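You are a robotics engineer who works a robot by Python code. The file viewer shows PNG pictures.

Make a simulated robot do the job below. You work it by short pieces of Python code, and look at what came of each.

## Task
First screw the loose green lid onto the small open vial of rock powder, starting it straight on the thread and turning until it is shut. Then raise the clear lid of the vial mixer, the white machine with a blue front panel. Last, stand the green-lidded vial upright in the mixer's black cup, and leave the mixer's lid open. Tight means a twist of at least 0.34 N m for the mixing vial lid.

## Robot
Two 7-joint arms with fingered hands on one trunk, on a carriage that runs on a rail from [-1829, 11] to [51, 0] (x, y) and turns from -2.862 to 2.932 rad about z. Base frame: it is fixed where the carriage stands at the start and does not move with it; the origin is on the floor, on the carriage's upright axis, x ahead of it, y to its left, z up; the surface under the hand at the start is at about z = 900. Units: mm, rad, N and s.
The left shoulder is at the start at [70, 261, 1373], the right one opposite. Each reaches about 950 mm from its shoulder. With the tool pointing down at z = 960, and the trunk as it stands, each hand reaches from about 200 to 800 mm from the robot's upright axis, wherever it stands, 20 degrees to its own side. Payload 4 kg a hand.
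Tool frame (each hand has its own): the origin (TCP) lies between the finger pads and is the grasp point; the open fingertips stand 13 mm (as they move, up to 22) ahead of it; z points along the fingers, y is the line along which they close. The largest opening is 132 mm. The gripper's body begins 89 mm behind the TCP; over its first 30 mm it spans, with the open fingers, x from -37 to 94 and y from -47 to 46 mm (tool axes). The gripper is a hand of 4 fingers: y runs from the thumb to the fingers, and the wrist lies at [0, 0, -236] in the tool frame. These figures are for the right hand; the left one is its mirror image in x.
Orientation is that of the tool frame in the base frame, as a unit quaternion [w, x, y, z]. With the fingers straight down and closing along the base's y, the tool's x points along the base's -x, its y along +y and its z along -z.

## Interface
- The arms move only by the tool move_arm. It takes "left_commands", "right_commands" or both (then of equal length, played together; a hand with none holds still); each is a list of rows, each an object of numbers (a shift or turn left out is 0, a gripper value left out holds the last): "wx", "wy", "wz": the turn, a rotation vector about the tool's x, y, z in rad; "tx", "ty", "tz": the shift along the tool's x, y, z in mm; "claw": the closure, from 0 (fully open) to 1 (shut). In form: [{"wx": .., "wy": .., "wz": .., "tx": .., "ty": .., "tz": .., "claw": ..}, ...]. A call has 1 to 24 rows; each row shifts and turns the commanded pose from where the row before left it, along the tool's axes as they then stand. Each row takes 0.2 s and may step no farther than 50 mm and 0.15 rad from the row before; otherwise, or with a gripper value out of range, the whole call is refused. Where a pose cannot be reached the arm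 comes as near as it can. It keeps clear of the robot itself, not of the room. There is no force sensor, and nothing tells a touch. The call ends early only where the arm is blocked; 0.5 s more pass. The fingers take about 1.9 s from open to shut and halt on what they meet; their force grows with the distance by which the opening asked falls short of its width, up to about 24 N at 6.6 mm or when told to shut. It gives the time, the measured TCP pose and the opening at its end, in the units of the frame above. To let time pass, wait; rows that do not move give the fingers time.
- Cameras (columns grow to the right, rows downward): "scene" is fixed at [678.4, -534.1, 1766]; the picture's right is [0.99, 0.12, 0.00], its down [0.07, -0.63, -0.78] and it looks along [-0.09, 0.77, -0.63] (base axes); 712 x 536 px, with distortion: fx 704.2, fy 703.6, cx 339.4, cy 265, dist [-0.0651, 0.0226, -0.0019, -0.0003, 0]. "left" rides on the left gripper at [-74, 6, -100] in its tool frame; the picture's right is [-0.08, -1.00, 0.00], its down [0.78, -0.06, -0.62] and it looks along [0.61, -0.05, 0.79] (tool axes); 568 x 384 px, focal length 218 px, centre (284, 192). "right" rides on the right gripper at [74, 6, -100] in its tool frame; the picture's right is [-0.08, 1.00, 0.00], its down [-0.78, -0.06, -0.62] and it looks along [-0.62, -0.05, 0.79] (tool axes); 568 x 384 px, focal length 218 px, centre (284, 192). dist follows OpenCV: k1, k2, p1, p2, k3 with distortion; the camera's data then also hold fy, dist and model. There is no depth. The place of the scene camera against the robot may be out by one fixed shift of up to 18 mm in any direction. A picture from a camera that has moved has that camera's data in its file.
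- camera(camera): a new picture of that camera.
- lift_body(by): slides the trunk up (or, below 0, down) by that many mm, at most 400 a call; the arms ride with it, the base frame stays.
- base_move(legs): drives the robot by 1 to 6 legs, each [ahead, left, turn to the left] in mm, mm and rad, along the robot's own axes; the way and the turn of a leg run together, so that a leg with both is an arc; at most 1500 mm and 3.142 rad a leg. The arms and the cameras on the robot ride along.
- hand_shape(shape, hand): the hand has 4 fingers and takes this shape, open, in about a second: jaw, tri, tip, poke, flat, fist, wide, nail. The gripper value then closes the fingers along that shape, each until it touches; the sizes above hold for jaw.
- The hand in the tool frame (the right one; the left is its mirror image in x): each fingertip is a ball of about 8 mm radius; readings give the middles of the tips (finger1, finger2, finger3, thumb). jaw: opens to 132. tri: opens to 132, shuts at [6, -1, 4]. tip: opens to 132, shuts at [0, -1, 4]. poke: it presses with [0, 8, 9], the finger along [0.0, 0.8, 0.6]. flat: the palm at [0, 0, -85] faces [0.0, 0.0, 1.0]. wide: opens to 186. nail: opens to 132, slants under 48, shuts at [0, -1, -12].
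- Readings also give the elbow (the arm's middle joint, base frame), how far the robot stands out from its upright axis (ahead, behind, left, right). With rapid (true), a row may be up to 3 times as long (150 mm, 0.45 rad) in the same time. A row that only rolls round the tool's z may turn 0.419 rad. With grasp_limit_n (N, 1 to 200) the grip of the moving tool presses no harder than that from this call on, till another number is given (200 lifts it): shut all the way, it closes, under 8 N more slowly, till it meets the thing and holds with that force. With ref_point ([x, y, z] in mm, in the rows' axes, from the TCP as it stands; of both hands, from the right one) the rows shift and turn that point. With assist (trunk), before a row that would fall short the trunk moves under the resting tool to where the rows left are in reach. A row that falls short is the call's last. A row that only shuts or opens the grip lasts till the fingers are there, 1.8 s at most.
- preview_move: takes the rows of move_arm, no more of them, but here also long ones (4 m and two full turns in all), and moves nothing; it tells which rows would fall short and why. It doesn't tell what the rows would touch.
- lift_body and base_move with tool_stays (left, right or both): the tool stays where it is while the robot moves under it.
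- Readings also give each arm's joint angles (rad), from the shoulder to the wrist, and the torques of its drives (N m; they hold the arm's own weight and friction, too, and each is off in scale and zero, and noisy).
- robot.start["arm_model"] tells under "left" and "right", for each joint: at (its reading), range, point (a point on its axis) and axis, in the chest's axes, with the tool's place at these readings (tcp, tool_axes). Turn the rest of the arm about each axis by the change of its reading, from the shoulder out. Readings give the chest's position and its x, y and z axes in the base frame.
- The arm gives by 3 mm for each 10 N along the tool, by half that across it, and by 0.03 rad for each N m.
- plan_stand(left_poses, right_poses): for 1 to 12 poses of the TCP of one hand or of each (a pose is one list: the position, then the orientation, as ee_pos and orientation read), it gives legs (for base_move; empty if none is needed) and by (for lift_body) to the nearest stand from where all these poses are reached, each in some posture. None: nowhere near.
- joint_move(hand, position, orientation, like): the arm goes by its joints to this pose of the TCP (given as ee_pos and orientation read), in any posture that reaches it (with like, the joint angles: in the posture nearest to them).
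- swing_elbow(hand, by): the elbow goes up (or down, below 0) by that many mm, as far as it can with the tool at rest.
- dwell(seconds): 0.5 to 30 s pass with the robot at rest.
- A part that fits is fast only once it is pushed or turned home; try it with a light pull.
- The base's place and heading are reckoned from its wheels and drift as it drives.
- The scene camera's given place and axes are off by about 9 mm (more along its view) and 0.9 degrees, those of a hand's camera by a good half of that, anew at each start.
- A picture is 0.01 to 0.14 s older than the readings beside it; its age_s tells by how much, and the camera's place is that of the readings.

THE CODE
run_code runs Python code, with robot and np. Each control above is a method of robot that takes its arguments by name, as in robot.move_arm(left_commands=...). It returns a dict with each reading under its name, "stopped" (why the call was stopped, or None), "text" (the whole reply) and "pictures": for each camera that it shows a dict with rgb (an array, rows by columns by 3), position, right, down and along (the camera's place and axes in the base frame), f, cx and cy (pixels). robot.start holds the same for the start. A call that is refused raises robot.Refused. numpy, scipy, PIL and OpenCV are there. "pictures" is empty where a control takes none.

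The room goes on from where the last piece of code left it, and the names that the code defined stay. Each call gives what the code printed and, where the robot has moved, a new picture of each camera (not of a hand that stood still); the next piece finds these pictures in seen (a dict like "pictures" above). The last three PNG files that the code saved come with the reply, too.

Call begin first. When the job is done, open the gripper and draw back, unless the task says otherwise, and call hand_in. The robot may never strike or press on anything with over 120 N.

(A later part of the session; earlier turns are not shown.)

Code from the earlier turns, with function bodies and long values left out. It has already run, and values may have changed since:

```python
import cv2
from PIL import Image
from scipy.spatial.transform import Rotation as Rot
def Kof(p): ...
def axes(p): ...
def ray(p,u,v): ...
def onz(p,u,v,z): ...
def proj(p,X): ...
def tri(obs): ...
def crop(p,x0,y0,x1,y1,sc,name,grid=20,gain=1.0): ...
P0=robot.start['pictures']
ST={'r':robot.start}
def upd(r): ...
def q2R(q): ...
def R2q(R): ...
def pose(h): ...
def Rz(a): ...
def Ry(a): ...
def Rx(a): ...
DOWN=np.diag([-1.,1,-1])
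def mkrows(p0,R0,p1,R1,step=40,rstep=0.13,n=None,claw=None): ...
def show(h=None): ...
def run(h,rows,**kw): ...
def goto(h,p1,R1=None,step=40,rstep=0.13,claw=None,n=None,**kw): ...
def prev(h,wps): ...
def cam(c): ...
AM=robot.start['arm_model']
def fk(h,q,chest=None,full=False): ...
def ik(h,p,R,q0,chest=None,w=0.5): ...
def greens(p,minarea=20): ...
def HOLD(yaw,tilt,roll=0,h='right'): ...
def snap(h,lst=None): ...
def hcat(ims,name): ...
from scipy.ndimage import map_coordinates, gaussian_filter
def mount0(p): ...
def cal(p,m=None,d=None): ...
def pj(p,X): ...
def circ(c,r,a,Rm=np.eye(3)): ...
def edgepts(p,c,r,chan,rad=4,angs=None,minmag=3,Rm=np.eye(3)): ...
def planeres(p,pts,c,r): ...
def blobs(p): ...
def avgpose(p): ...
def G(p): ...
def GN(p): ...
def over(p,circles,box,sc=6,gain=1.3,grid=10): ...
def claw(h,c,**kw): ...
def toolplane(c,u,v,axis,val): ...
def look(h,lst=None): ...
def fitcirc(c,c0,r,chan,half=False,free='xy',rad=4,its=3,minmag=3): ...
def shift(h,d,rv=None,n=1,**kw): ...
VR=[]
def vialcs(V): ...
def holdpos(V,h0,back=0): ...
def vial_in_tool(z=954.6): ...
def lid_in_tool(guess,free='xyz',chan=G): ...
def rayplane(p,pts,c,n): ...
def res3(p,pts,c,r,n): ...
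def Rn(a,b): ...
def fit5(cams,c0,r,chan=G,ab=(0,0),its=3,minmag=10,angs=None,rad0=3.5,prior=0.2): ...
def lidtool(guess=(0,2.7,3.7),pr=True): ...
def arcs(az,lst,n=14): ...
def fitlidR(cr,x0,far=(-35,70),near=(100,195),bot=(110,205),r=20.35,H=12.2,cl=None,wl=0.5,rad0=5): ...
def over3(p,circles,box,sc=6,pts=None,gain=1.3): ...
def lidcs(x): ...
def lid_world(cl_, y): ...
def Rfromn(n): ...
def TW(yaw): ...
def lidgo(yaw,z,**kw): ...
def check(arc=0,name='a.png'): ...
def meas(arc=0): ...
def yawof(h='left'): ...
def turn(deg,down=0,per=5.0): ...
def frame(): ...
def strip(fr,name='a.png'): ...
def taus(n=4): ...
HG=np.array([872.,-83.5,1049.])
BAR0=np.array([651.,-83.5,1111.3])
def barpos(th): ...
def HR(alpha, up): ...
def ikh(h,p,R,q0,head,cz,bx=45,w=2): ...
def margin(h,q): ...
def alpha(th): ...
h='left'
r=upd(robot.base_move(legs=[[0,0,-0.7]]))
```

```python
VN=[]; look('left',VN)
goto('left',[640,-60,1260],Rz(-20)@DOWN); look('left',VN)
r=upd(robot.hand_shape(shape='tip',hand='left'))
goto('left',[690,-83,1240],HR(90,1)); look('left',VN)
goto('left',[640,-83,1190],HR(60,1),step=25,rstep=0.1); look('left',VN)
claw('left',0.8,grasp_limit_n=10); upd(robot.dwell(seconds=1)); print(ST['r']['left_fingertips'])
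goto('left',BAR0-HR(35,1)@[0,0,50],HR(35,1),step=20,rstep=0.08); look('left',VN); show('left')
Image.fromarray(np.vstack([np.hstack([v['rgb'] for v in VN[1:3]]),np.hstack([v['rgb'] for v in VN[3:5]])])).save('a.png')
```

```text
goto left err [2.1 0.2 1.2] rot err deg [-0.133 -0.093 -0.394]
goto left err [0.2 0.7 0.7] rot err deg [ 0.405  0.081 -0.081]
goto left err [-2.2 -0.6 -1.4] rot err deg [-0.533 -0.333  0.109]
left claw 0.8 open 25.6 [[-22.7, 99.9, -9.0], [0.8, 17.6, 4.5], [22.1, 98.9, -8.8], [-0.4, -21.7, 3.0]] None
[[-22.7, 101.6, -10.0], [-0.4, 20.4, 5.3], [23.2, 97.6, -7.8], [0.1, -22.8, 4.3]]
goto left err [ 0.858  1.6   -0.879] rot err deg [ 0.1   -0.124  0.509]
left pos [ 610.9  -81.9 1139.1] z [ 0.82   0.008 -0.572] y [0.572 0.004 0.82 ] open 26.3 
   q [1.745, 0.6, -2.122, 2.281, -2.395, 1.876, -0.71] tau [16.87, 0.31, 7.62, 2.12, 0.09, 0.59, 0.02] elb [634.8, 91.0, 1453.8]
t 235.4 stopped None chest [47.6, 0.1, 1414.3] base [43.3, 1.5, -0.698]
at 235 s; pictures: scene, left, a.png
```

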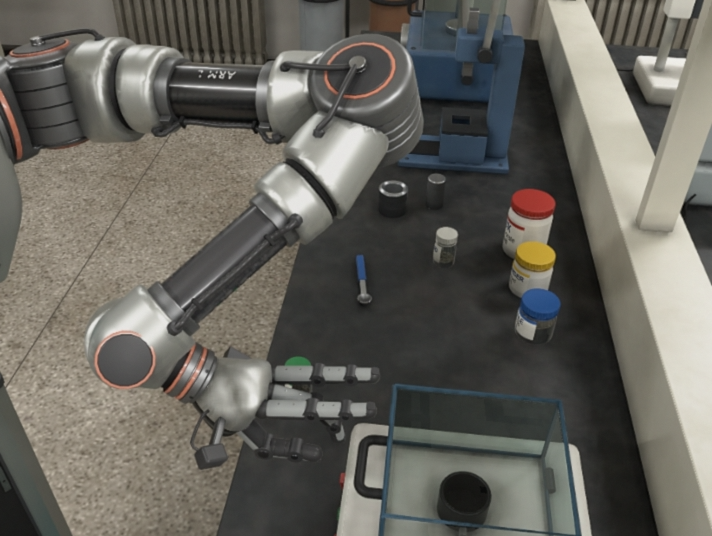

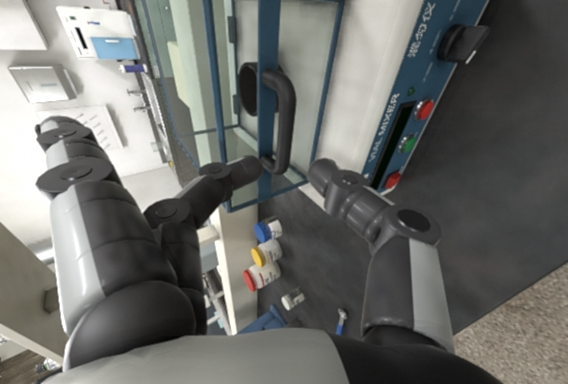

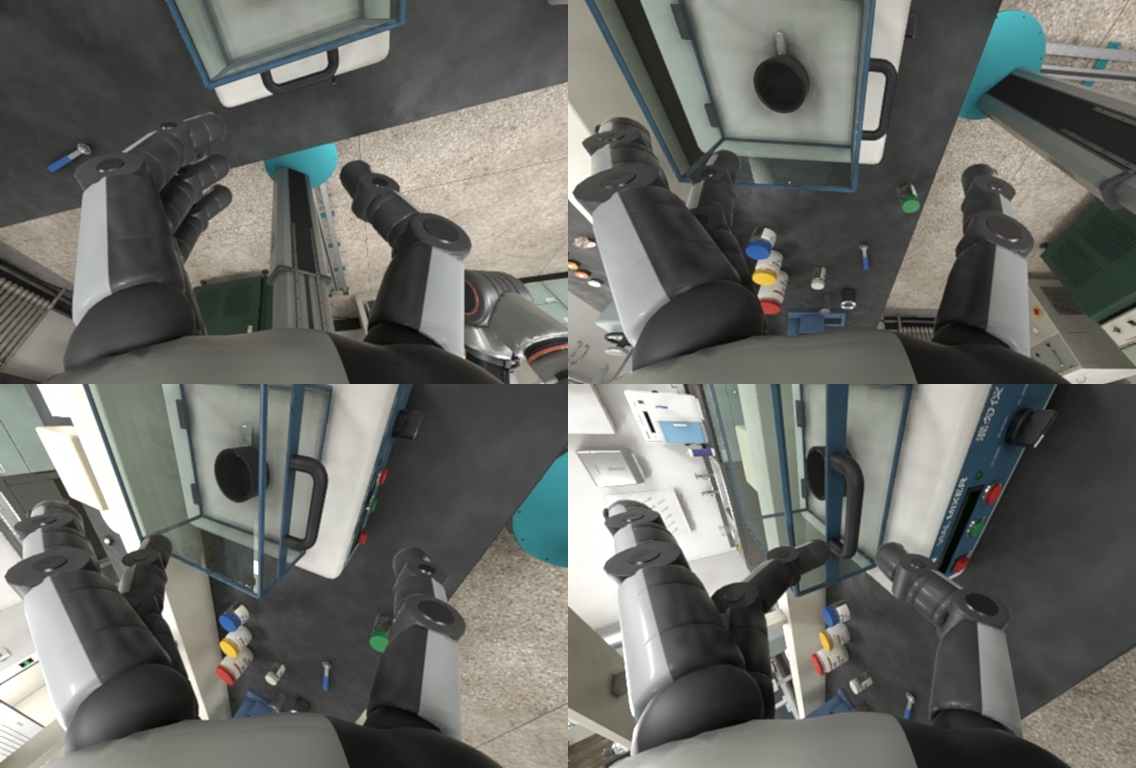

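```python
def modelpts(off=np.zeros(3),th=0):
    L=[]
    def seg(a,b,n=25): L.extend(np.linspace(a,b,n))
    xs=(681,867.5);ys=(-0.5,-167.8);zs=(1047,1150.6)
    for y_ in ys:
        for z_ in zs: seg([xs[0],y_,z_],[xs[1],y_,z_])
        for x_ in xs: seg([x_,y_,zs[0]],[x_,y_,zs[1]])
    for x_ in xs:
        for z_ in zs: seg([x_,ys[0],z_],[x_,ys[1],z_])
    seg([651,-58,1111.3],[651,-109,1111.3],12); seg([662,-48.5,1111.3],[678,-48.5,1111.3],4); seg([662,-118.3,1111.3],[678,-118.3,1111.3],4)
    L=(np.array(L)-HG)@Ry(th).T+HG
    return np.r_[L,circ([769,-84.4,1077.5],28.4,np.linspace(0,6.28,30))]+off
def overm(c,box,sc,off=np.zeros(3),th=0,gain=1.3):
    x0,y0,x1,y1=box; im=crop(c,x0,y0,x1,y1,sc,'/tmp/t.bmp',gain=gain,grid=20)
    M=modelpts(off,th); M=M[(M-c['position'])@c['along']>20]
    for q in (proj(c,M)-[x0,y0]+.5)*sc:
        if np.all(np.abs(q)<5000): cv2.circle(im,(int(q[0]),int(q[1])),2,(255,0,0),-1)
    return im
hcat([overm(cal(VN[2]),(160,10,340,200),4.5),overm(cal(VN[3]),(170,30,350,220),4.5)],'a.png')
hcat([overm(cal(VN[4]),(200,30,350,220),5),overm(cal(VN[1]),(190,0,420,110),4.5)],'b.png')
```

```text
at 235 s; pictures: a.png, b.png
```

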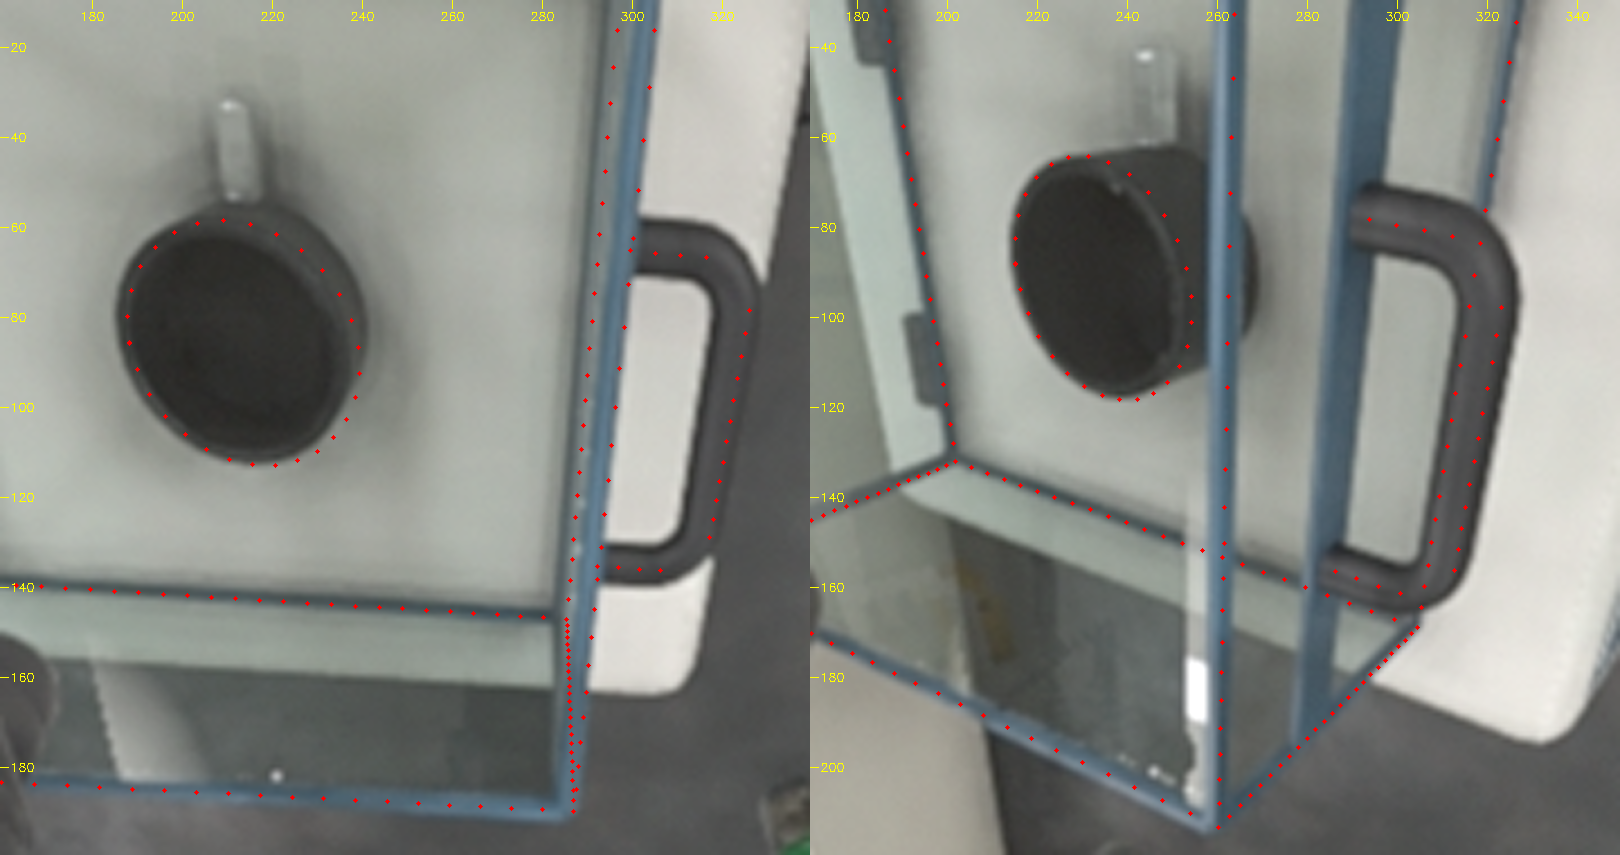

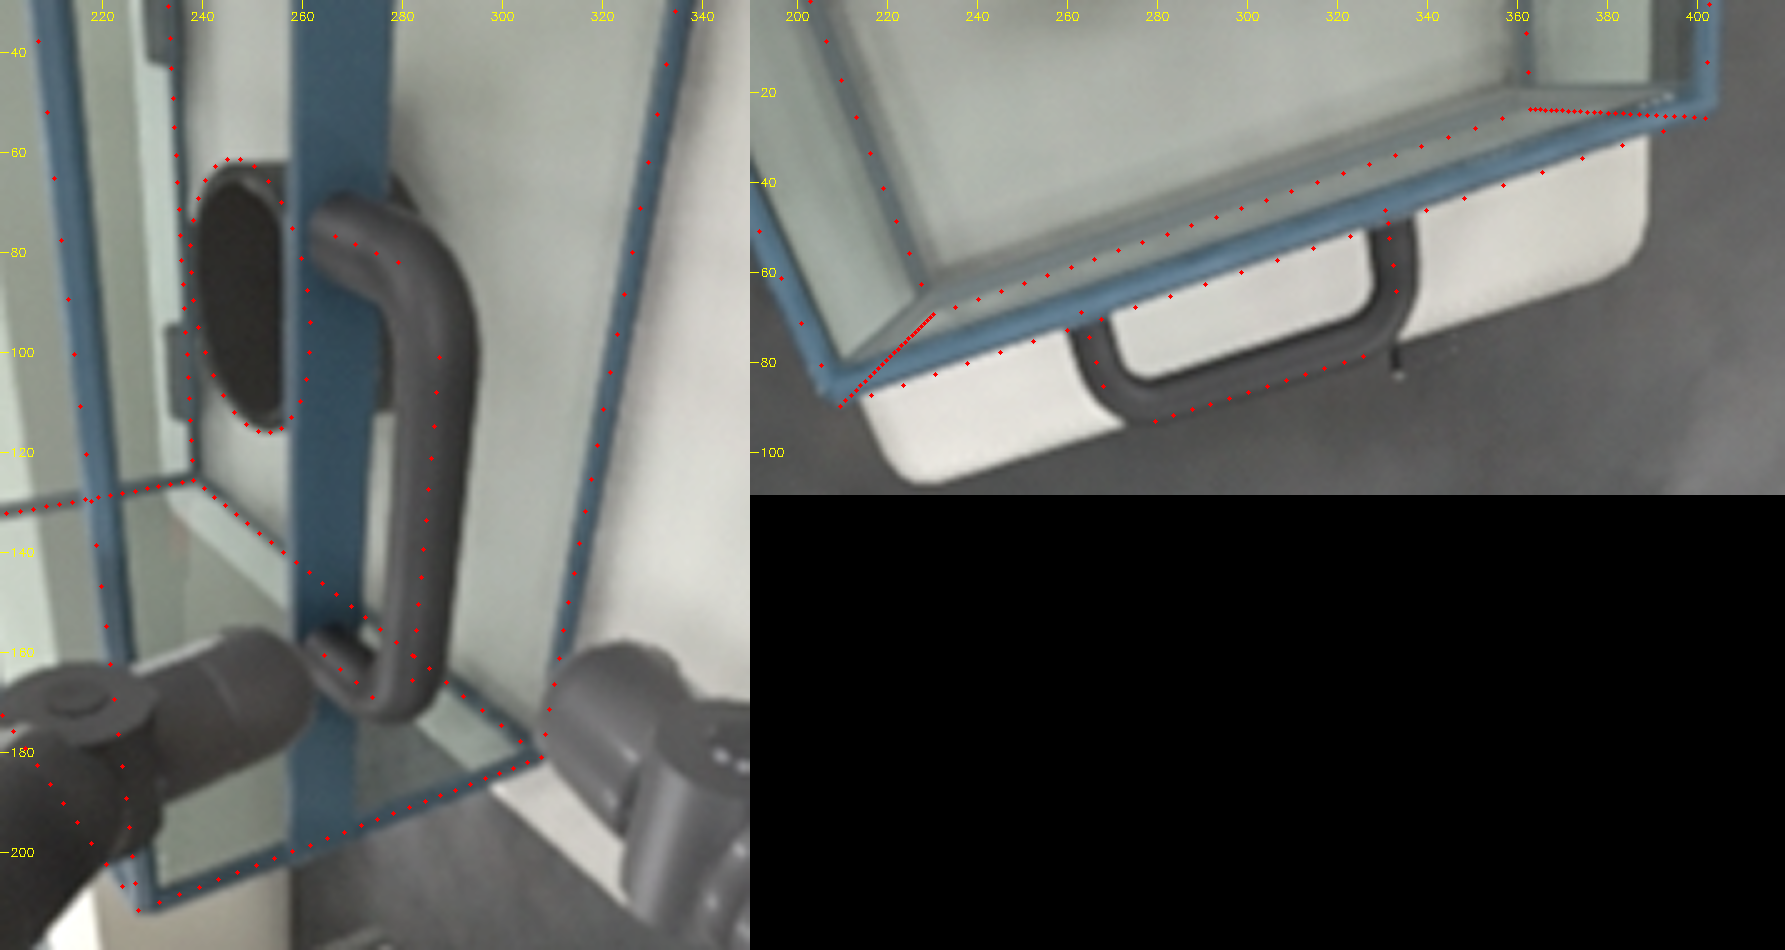

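```python
OFF=np.array([2.,0,0]); HG0=HG.copy(); BARc=BAR0+OFF; HGc=HG+OFF
def barpos(th): return HGc+Ry(th)@(BARc-HGc)
BT=np.array([0,-1,2.0])
R=HR(35,1)
goto('left',BARc-R@(BT+[0,0,20]),R,step=10)
goto('left',BARc-R@BT,R,step=6)
c=look('left'); show('left'); print(ST['r']['left_fingertips'])
im=overm(c,(200,60,380,240),5,OFF)
for q in (proj(c,c['tcp']+np.array([[x_,-1,2] for x_ in (-20,-10,0,10,20)])@c['R'].T)-[200,60]+.5)*5: cv2.circle(im,(int(q[0]),int(q[1])),3,(0,255,255),-1)
Image.fromarray(im).save('a.png')
```

```text
goto left err [ 0.648 -0.9    2.162] rot err deg [ 0.256 -0.268 -0.141]
goto left err [-0.635 -1.3   -1.466] rot err deg [ 0.147  0.347 -0.106]
left pos [ 651.3  -84.8 1111.8] z [ 0.816 -0.    -0.579] y [ 0.579 -0.003  0.816] open 26.3 
   q [1.733, 0.661, -2.183, 2.183, -2.484, 1.74, -0.787] tau [17.23, 0.34, 7.62, 2.83, -0.1, 0.54, 0.06] elb [637.8, 118.8, 1446.9]
t 237.6 stopped None chest [46.5, -0.8, 1415.2] base [43.3, 1.5, -0.698]
[[-23.2, 101.1, -11.1], [-0.4, 20.4, 5.3], [22.7, 102.6, -13.4], [0.1, -22.8, 4.3]]
at 238 s; pictures: scene, left, a.png
```

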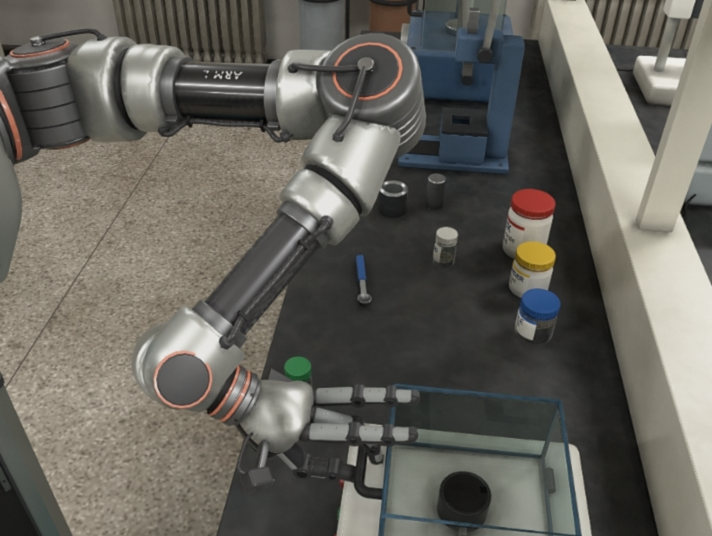

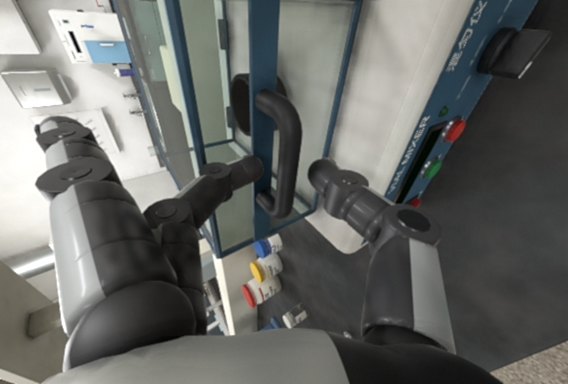

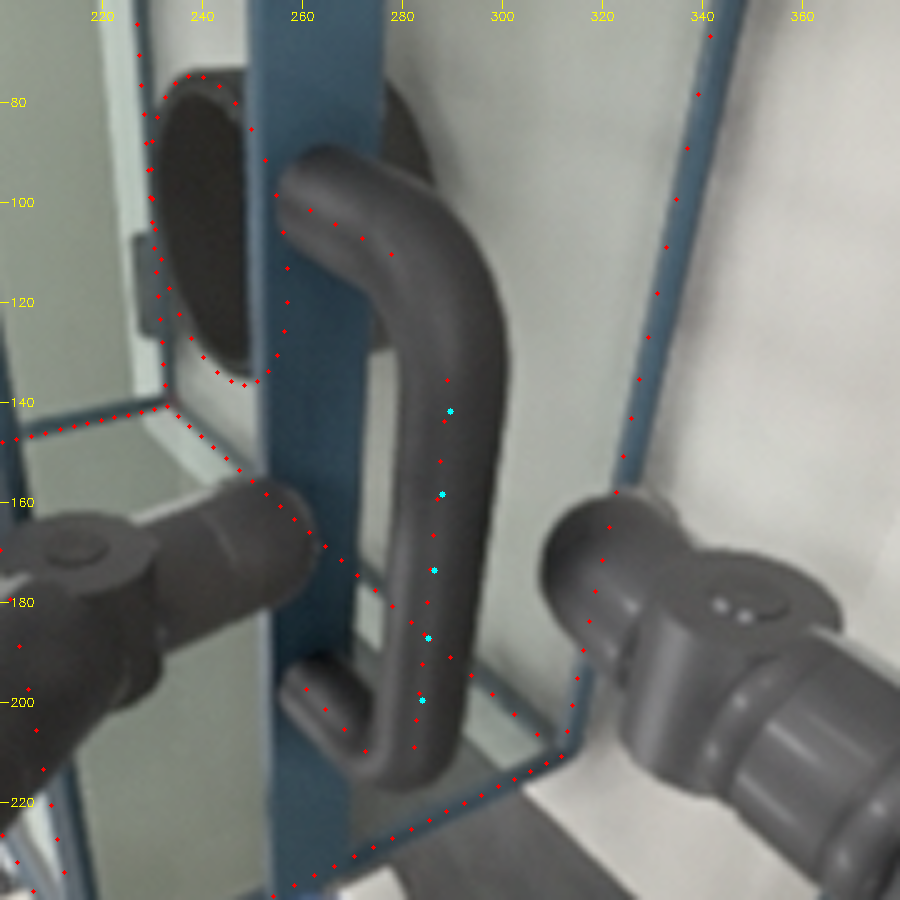

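```python
run('left',[{'claw':v} for v in (0.83,0.86,0.89,0.92,0.95,1.0)],grasp_limit_n=12); upd(robot.dwell(seconds=0.7)); print(ST['r']['left_opening'],ST['r']['left_fingertips'],ST['r']['left_joint torques'])
def lidpose(th):
    R=HR(alpha(th),1); return barpos(th)-R@BT,R
TH=[0.]
def arc(th1,per=2.0):
    n=max(1,int(round(abs(th1-TH[0])/per))); ths=np.linspace(TH[0],th1,n+1); rows=[]
    for a,b in zip(ths[:-1],ths[1:]): rows+=mkrows(*lidpose(a),*lidpose(b),n=1)
    r=run('left',rows); TH[0]=th1; p,R=pose('left'); pe,Re=lidpose(th1)
    print('th',th1,'err',p-pe,'rot',np.degrees(Rot.from_matrix(R@Re.T).as_rotvec()),'open',r['left_opening'],r['left_fingertips'],'\n  q',r['left_joint angles'],'tau',r['left_joint torques'])
arc(6,1.5); arc(20)
c=look('left'); Image.fromarray(overm(c,(150,20,420,280),3.5,OFF,th=20)).save('a.png')
```

```text
13.5 [[-22.0, 81.9, 1.8], [-1.1, 11.0, 3.0], [23.4, 79.5, 3.5], [0.6, -13.8, 3.1]] [16.29, -0.21, 7.35, 2.59, 0.1, 0.49, 0.05]
th 6 err [-0.22  -1.3   -0.858] rot [-0.072  0.505 -0.217] open 13.0 [[-22.9, 77.8, 4.5], [0.0, 9.5, 4.1], [23.0, 78.2, 2.7], [0.6, -13.8, 3.1]] 
  q [1.801, 0.712, -2.161, 2.196, -2.423, 1.695, -0.857] tau [18.09, -0.16, 8.73, 2.16, -0.27, 1.0, 0.02]
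th 20 err [-1.682 -0.5   -1.696] rot [-0.12   0.327 -0.322] open 12.4 [[-22.9, 77.8, 4.5], [-0.8, 10.9, 4.3], [23.0, 78.2, 2.7], [0.6, -13.8, 3.1]] 
  q [1.937, 0.826, -2.121, 2.155, -2.285, 1.593, -1.058] tau [17.34, -0.92, 8.57, 0.45, -0.64, 1.06, 0.11]
at 244 s; pictures: scene, left, a.png
```

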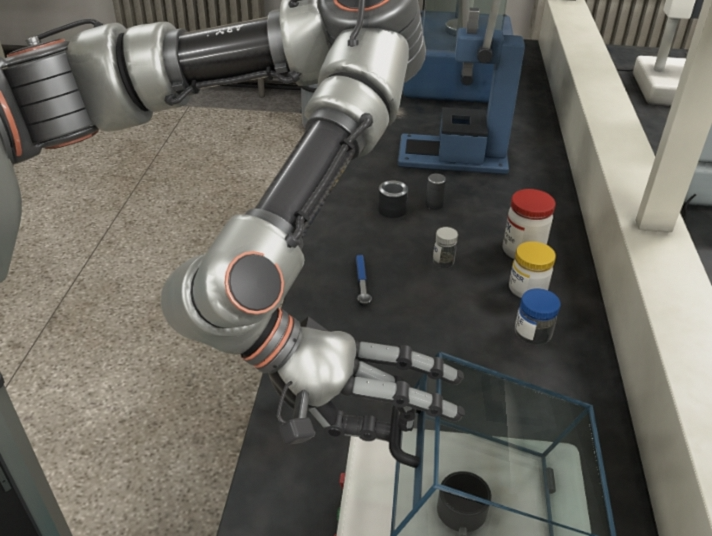

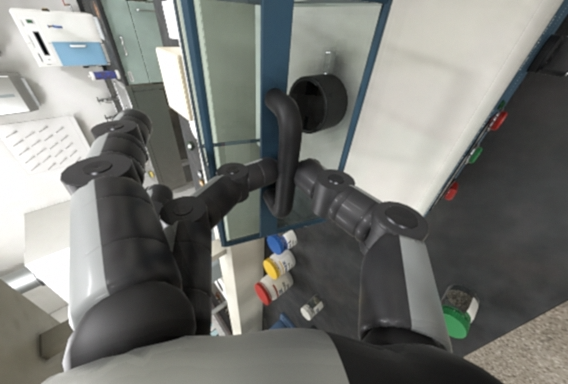

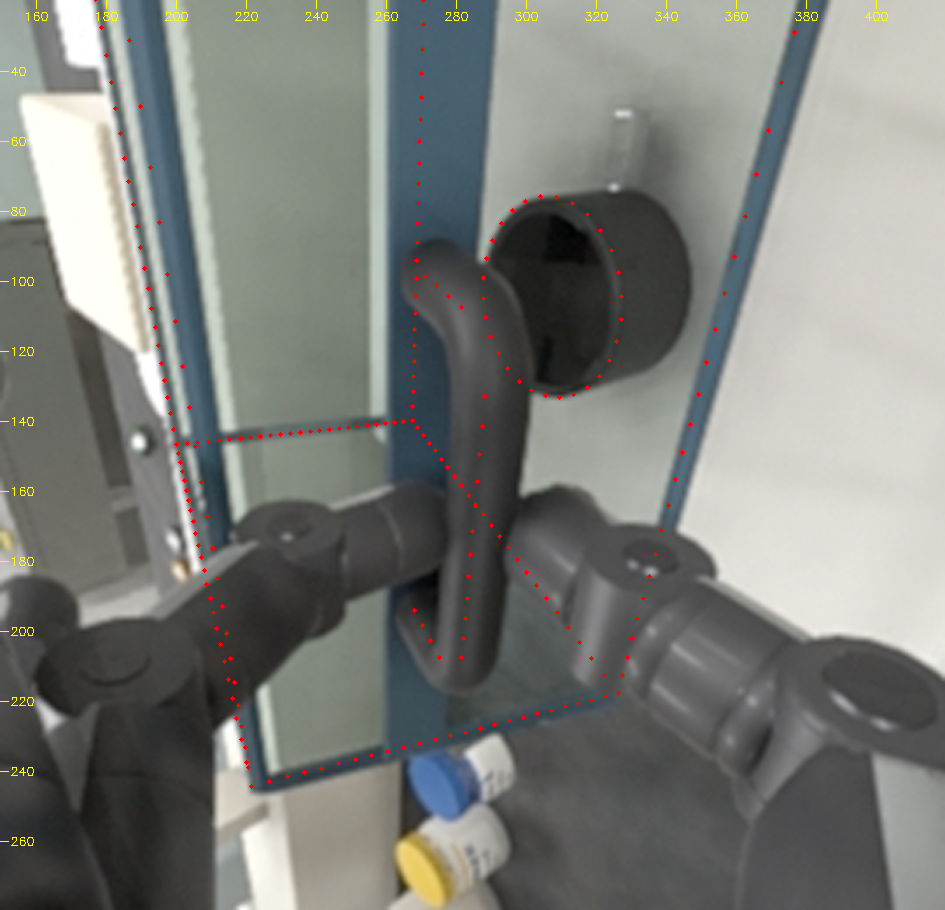

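```python
arc(45); c1=look('left')
arc(62); arc(75)
c=look('left'); hcat([overm(c1,(150,20,420,280),3,OFF,th=45),overm(c,(150,20,420,280),3,OFF,th=75)],'a.png')
```

```text
th 45 err [-1.706  0.3   -1.484] rot [-0.293  0.321 -0.371] open 11.8 [[-23.2, 76.9, 4.1], [-0.3, 10.5, 5.2], [23.0, 78.2, 2.7], [0.4, -12.9, 2.4]] 
  q [2.086, 0.951, -2.082, 1.906, -2.047, 1.426, -1.475] tau [16.95, -3.15, 9.21, -1.08, -0.73, 0.45, 0.1]
th 62 err [-1.772 -2.     0.117] rot [ 0.102  0.401 -0.052] open 11.8 [[-23.2, 76.9, 4.1], [0.0, 10.0, 4.2], [23.0, 78.2, 2.7], [0.4, -12.9, 2.4]] 
  q [2.073, 0.953, -2.044, 1.627, -1.906, 1.358, -1.761] tau [15.47, -3.6, 8.35, -1.29, -0.48, 0.03, 0.05]
th 75 err [-2.247 -1.8    1.582] rot [-0.389  0.42  -0.113] open 11.1 [[-23.2, 76.9, 4.1], [0.3, 10.3, 3.7], [23.0, 78.2, 2.7], [0.4, -12.9, 2.4]] 
  q [2.021, 0.918, -2.009, 1.377, -1.803, 1.304, -1.974] tau [15.59, -2.35, 7.52, -1.29, -0.24, 0.23, 0.03]
at 250 s; pictures: scene, left, a.png
```

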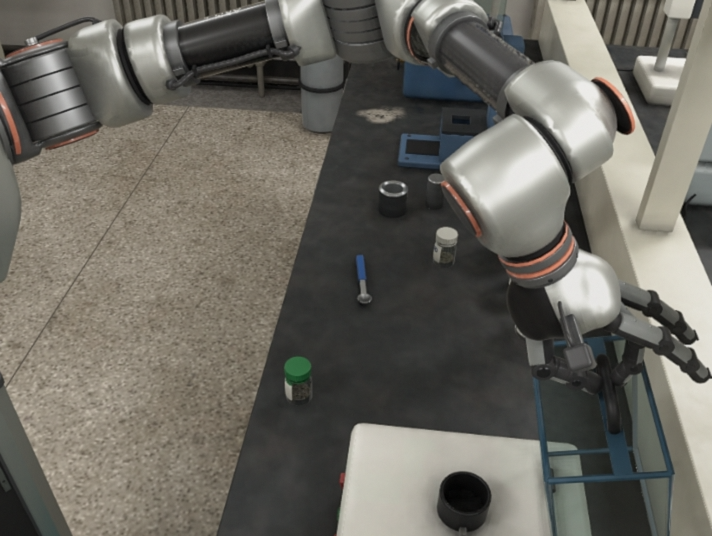

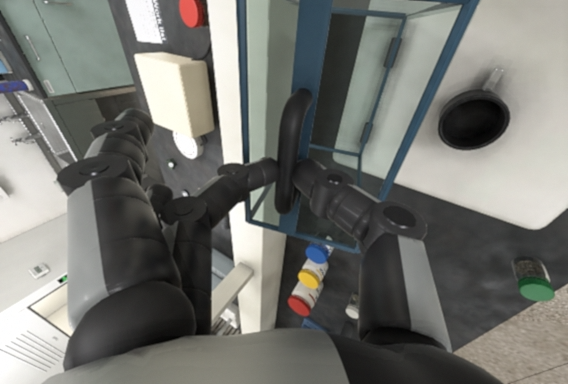

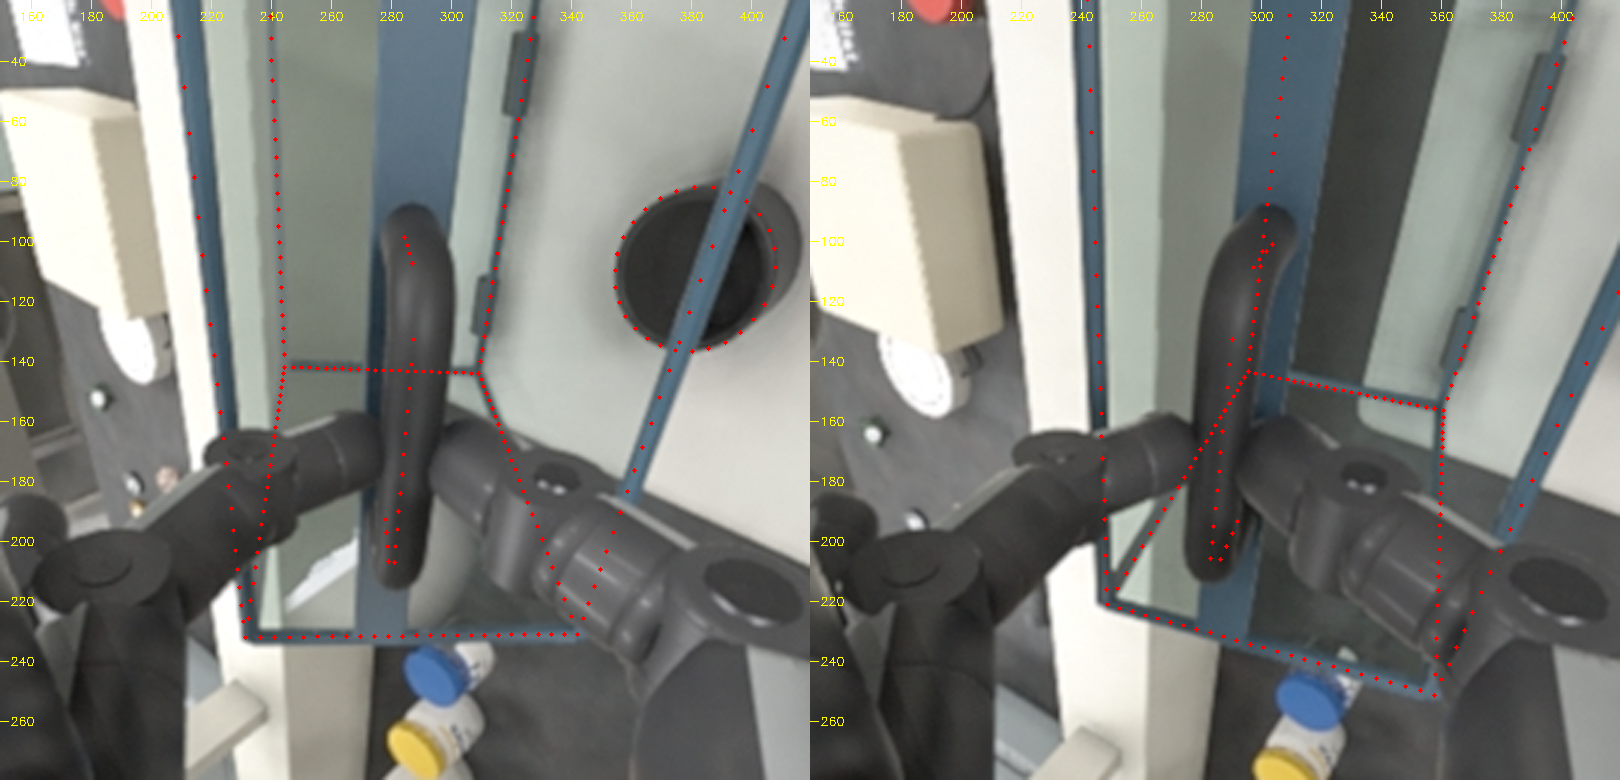

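```python
ims=[]
for v in VR[:2]:
    c=cal(v); im=cv2.resize(c['rgb'],None,fx=1.6,fy=1.6).copy()
    for x_,z_,col in ((1000,1300,(255,0,0)),(1000,1450,(255,255,0)),(1000,1600,(0,255,255))):
        M=np.array([[x_,y_,z_] for y_ in range(-400,1500,50)],float); M=M[(M-c['position'])@c['along']>50]
        for q in proj(c,M)*1.6:
            if np.all(np.abs(q)<5000): cv2.circle(im,(int(q[0]),int(q[1])),2,col,-1)
    ims.append(im)
hcat(ims,'a.png')
```

```text
at 250 s; pictures: a.png
```

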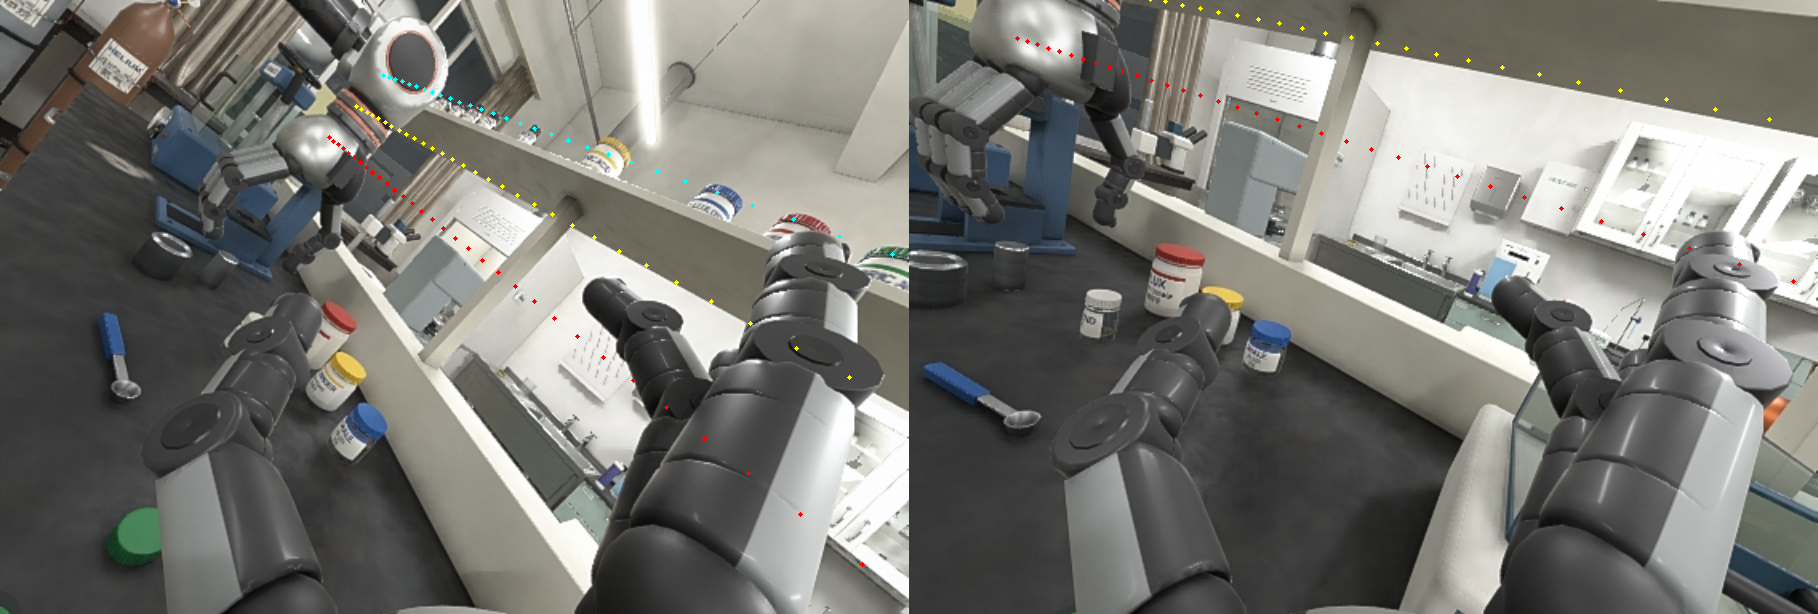

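```python
a,b=cal(VR[0]),cal(VR[1])
print('post base',tri([(a,430/1.6,362/1.6),(b,(1293-909)/1.6,260/1.6)]))
X,e=tri([(a,572/1.6,203/1.6),(b,(1363-909)/1.6,16/1.6)]); print('post top',X,e)
for u,v in ((430,113),(600,178),(760,240),(500,192),(700,283)): print(onz(a,u/1.6,v/1.6,X[2]))
print('scene post base',onz(P0['scene'],657,228,1050))
for th in (75,90,100,110):
    p,R=lidpose(th); print(th,p,'wrist',p-236*R[:,2],'spare tip',p+R@[0,103,-10])
```

```text
post base (array([1197.297,  561.138, 1030.152]), [2.551094966760417, 2.5510949667600427])
post top [1099.27   507.782 1532.595] [0.11446402013850991, 0.11446402013835513]
[ 990.692 1013.308 1532.595]
[ 967.401  404.47  1532.595]
[ 959.44   152.333 1532.595]
[1252.953  855.374 1532.595]
[1157.047  217.073 1532.595]
scene post base [1115.898  504.759 1050.   ]
75 [ 876.747  -83.5   1280.818] wrist [ 749.944  -83.5   1479.858] spare tip [ 958.243  -83.5   1344.594]
90 [ 936.244  -83.5   1272.235] wrist [ 825.449  -83.5   1480.611] spare tip [1022.493  -83.5   1329.42 ]
100 [ 973.791  -83.5   1258.059] wrist [ 874.053  -83.5   1471.948] spare tip [1062.914  -83.5   1310.652]
110 [1008.307  -83.5   1237.593] wrist [ 919.9    -83.5   1456.409] spare tip [1100.061  -83.5   1285.45 ]
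at 250 s; pictures: none, as the robot has not moved
```

```python
def fkw(h,q):
    r=ST['r']; Hh=np.array(r['chest axes']); 
    if Hh[0,1]*r['robot x, y, heading'][2]<0: Hh=Hh.T
    p,R,pts,axs=fk(h,q,np.zeros(3),True); c=np.array(r['chest position'])
    return Hh@p+c,Hh@R,pts@Hh.T+c,axs@Hh.T
print(np.array(ST['r']['chest axes']))
Hh=Rz(np.degrees(ST['r']['robot x, y, heading'][2]))
def fkw(h,q):
    r=ST['r']; Hh=Rz(np.degrees(r['robot x, y, heading'][2])); p,R,pts,axs=fk(h,q,np.zeros(3),True); c=np.array(r['chest position'])
    return Hh@p+c,Hh@R,pts@Hh.T+c,axs@Hh.T
q=np.array(ST['r']['left_joint angles']); p,R,pts,axs=fkw('left',q); print(p,pts[5],axs[5],'forearm',axs[4])
sc=cam('scene')
for d in (-120,-80,-50,0,50,80,120): print(d,proj(sc,pts[5]+d*axs[5]))
def housing(q):
    p,R,pts,axs=fkw('left',q); a=axs[5]*np.sign(axs[5][0]); u=np.cross(a,[0,0,1]);u/=np.linalg.norm(u);v=np.cross(a,u)
    P=np.array([pts[5]+d*a+52*(np.cos(t)*u+np.sin(t)*v) for d in (-50,0,50,115) for t in np.linspace(0,6.28,24)])
    dx=np.maximum(950-P[:,0],0);dz=np.maximum(1505-P[:,2],0); return P[:,0].max(),P[:,2].max(),np.hypot(dx,dz).min()
head=ST['r']['robot x, y, heading'][2]
for al in (65,55,50,45):
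    qq=q.copy()
    for th in (80,90,100,110):
        R=HR(al,1); qq,e=ikh('left',barpos(th)-R@BT,R,qq,head,ST['r']['chest position'][2]); print(al,th,np.round(housing(qq)),round(e,1),qq.round(2))
```

```text
[[ 0.767 -0.642  0.001]
 [ 0.642  0.767  0.001]
 [-0.001  0.     1.   ]]
[ 875.257  -86.251 1280.469] [ 749.598  -84.64  1480.582] [0.78  0.393 0.487] forearm [-0.458  0.889  0.017]
-120 [[371.473 282.082]]
-80 [[415.53  251.849]]
-50 [[448.817 228.975]]
0 [[504.646 190.554]]
50 [[560.763 151.861]]
80 [[594.508 128.561]]
120 [[639.535  97.435]]
65 80 [ 918. 1583.   32.] 0.0 [ 1.97  0.87 -1.97  1.16 -1.66  1.34 -2.16]
65 90 [ 953. 1572.    0.] 0.0 [ 1.91  0.82 -1.95  0.97 -1.63  1.29 -2.29]
65 100 [ 984. 1554.    0.] 0.0 [ 1.83  0.74 -1.93  0.75 -1.59  1.25 -2.43]
65 110 [1008. 1527.    0.] 0.0 [ 1.73  0.64 -1.89  0.46 -1.53  1.21 -2.6 ]
55 80 [ 882. 1578.   68.] 0.0 [ 2.01  0.91 -2.02  1.34 -1.85  1.27 -1.98]
55 90 [ 919. 1568.   32.] 0.0 [ 1.95  0.87 -2.    1.17 -1.81  1.2  -2.09]
55 100 [ 953. 1551.    1.] 0.0 [ 1.88  0.81 -1.98  0.98 -1.77  1.14 -2.21]
55 110 [ 983. 1526.    0.] 0.0 [ 1.79  0.75 -1.95  0.78 -1.72  1.07 -2.33]
50 80 [ 864. 1572.   86.] 0.0 [ 2.02  0.92 -2.04  1.42 -1.95  1.25 -1.89]
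50 90 [ 902. 1563.   50.] 0.0 [ 1.97  0.88 -2.02  1.25 -1.92  1.18 -1.99]
50 100 [ 937. 1546.   21.] 0.0 [ 1.9   0.84 -2.01  1.08 -1.88  1.1  -2.09]
50 110 [ 968. 1522.    4.] 0.0 [ 1.81  0.78 -1.98  0.89 -1.84  1.02 -2.2 ]
45 80 [ 846. 1563.  104.] 0.0 [ 2.03  0.93 -2.05  1.49 -2.06  1.24 -1.8 ]
45 90 [ 884. 1555.   68.] 0.0 [ 1.98  0.9  -2.04  1.33 -2.03  1.16 -1.89]
45 100 [ 920. 1539.   39.] 0.0 [ 1.91  0.86 -2.02  1.17 -2.    1.08 -1.98]
45 110 [ 952. 1517.   23.] 0.0 [ 1.83  0.8  -2.    0.99 -1.96  0.99 -2.07]
at 250 s; pictures: none, as the robot has not moved
```

```python
def alpha(th): return float(np.interp(th,[0,75,88,100,110],[35,57.5,50,46,46]))
def lidangle(c,th0,span=8):
    im=c['rgb'].astype(float); bl=gaussian_filter(np.clip(im[...,2]-im[...,0],0,40),1.5)
    L=[]
    for z_ in (1047,1150.6): L.extend(np.linspace([681,-0.5,z_],[681,-167.8,z_],60))
    L=np.array(L); best=[]
    ths=np.arange(th0-span,th0+span,.1)
    for th in ths:
        u=pj(c,(L-HG)@Ry(th).T+HG+OFF); ok=(u[:,0]>2)&(u[:,0]<565)&(u[:,1]>2)&(u[:,1]<150)
        best.append(map_coordinates(bl,[u[ok,1],u[ok,0]],order=1).mean() if ok.any() else 0)
    return ths[np.argmax(best)],max(best)
print(lidangle(look('left'),75))
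for th in (82,88,91,94):
    arc(th,1.5); c=look('left'); a,sv=lidangle(c,th); print('   lid angle',round(a,1),round(sv,1),'housing',np.round(housing(np.array(ST['r']['left_joint angles']))))
    if a<th-2.0: break
Image.fromarray(overm(c,(150,20,480,300),3.5,OFF,th=a)).save('a.png')
```

```text
(np.float64(75.09999999999954), np.float64(33.48786310634437))
th 82 err [-1.749 -1.7    0.478] rot [-0.334  0.719 -0.281] open 10.8 [[-23.2, 76.9, 4.1], [0.3, 10.0, 3.7], [23.0, 78.2, 2.7], [0.1, -11.5, 2.2]] 
  q [1.998, 0.906, -2.012, 1.326, -1.861, 1.246, -1.984] tau [15.08, -3.43, 7.24, -0.46, 0.14, 0.18, 0.07]
   lid angle 82.5 32.6 housing [ 885. 1575.   65.]
th 88 err [-1.93  -2.     1.086] rot [-0.097  0.311 -0.208] open 10.4 [[-23.2, 76.9, 4.1], [0.3, 10.0, 3.7], [23.0, 78.2, 2.7], [0.1, -11.5, 2.2]] 
  q [2.004, 0.881, -2.061, 1.283, -1.897, 1.178, -1.972] tau [14.58, -1.84, 6.19, -0.58, 0.28, 0.79, 0.08]
   lid angle 88.8 27.2 housing [ 894. 1566.   57.]
th 91 err [ 0.11  -2.8   -0.345] rot [-0.228  0.722 -0.085] open 12.6 [[-22.8, 85.5, 0.2], [-0.4, 10.8, 3.4], [22.6, 85.0, 1.1], [-0.1, -13.5, 1.9]] 
  q [1.976, 0.871, -2.065, 1.248, -1.909, 1.143, -1.977] tau [15.61, -2.45, 6.58, 0.07, 0.49, 0.51, 0.11]
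   lid angle 92.5 30.5 housing [ 903. 1561.   49.]
th 94 err [-0.869 -1.1   -0.171] rot [-0.198  0.158 -0.163] open 12.8 [[-22.7, 91.9, -4.1], [0.5, 10.8, 4.0], [21.9, 91.2, -4.2], [-0.4, -12.1, 2.5]] 
  q [1.958, 0.864, -2.066, 1.22, -1.932, 1.11, -1.976] tau [16.85, -2.34, 7.36, -0.43, 0.23, 0.38, 0.05]
   lid angle 95.7 25.9 housing [ 909. 1554.   44.]
at 254 s; pictures: scene, left, a.png
```

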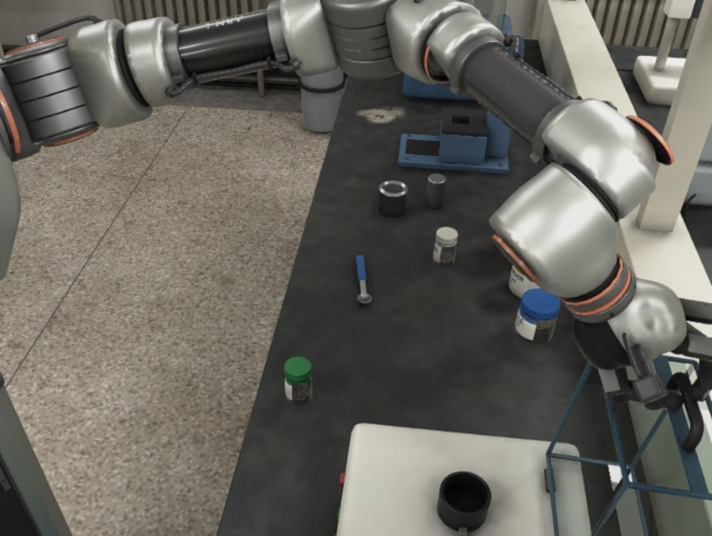

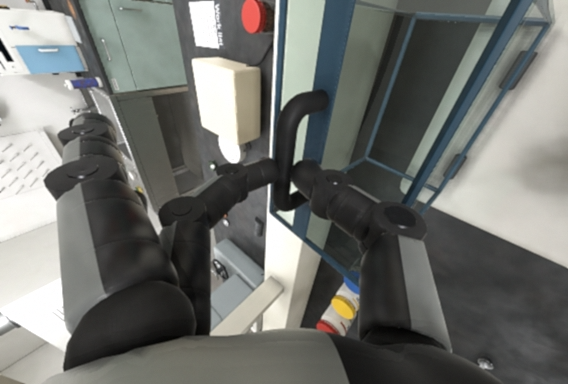

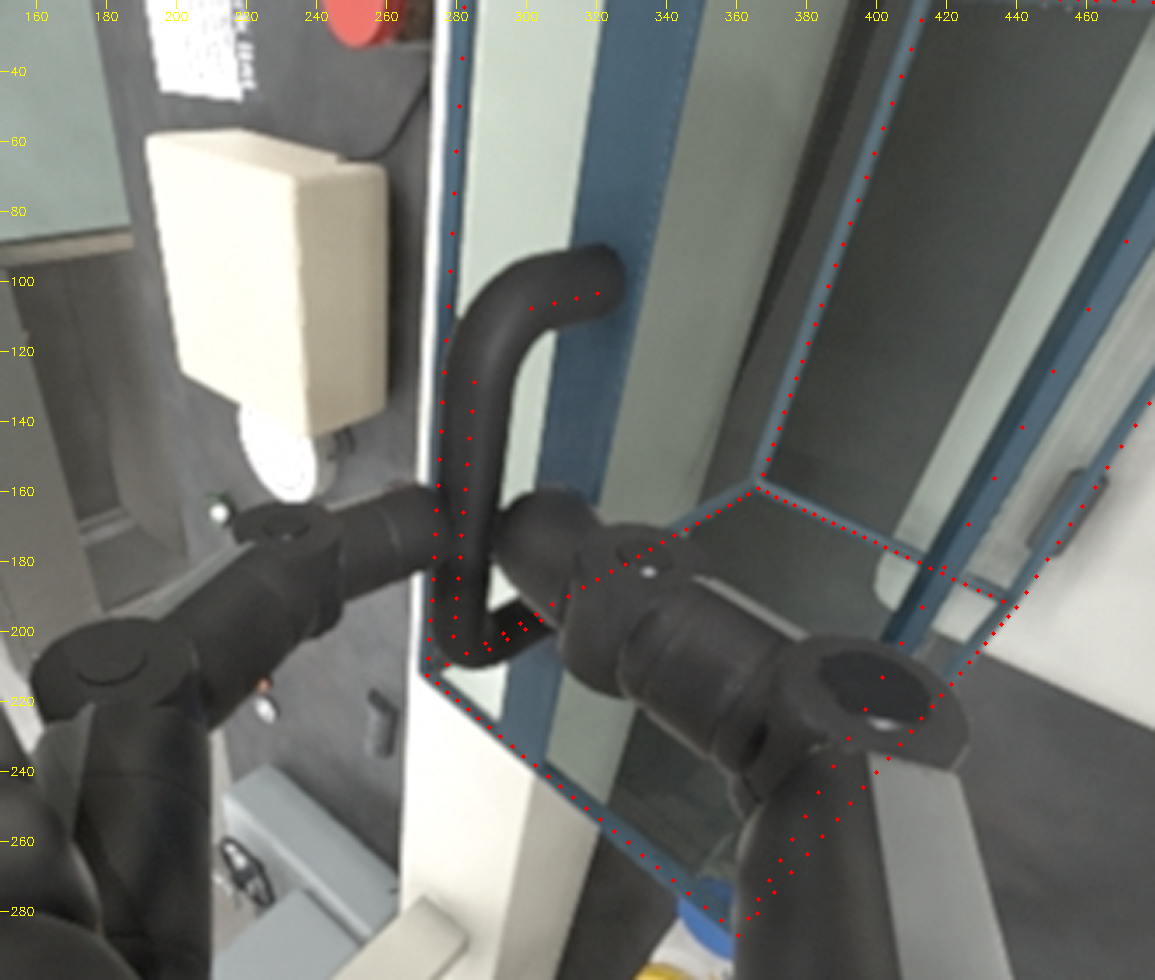

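```python
for th in (97,99.5,102,104.5):
    arc(th,1.0); c=look('left'); a,sv=lidangle(c,th); hs=housing(np.array(ST['r']['left_joint angles'])); print('   lid angle',round(a,1),round(sv,1),'housing',np.round(hs))
    if a<th-0.5 or hs[2]<22: break
Image.fromarray(overm(c,(150,20,480,300),3.5,OFF,th=a)).save('a.png')
```

```text
th 97 err [ 0.864 -2.6   -1.105] rot [-0.272  0.36  -0.194] open 12.8 [[-22.7, 91.9, -4.1], [0.5, 10.8, 4.0], [21.9, 91.2, -4.2], [-0.4, -12.1, 2.5]] 
  q [1.939, 0.853, -2.063, 1.182, -1.937, 1.084, -1.99] tau [17.29, -2.55, 7.31, -0.2, 0.37, 0.41, 0.09]
   lid angle 99.1 21.5 housing [ 917. 1549.   39.]
th 99.5 err [-0.457 -2.1   -0.622] rot [-0.09   0.501 -0.211] open 13.2 [[-22.7, 91.9, -4.1], [0.5, 10.8, 4.0], [21.9, 91.2, -4.2], [-0.4, -12.1, 2.5]] 
  q [1.922, 0.845, -2.061, 1.15, -1.944, 1.061, -1.998] tau [17.33, -2.69, 7.15, -1.06, 0.1, 0.23, 0.08]
   lid angle 101.1 20.5 housing [ 923. 1543.   34.]
th 102 err [-7.317 -2.2    4.349] rot [-0.165  0.081 -0.241] open 14.4 [[-22.7, 91.9, -4.1], [-0.2, 9.9, 2.5], [21.9, 91.2, -4.2], [0.5, -12.2, 2.4]] 
  q [1.911, 0.84, -2.061, 1.134, -1.95, 1.045, -2.0] tau [17.06, -0.07, 6.0, -3.6, -1.33, -0.52, 0.09]
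   lid angle 100.8 23.2 housing [ 923. 1538.   37.]
at 257 s; pictures: scene, right, left, a.png
```

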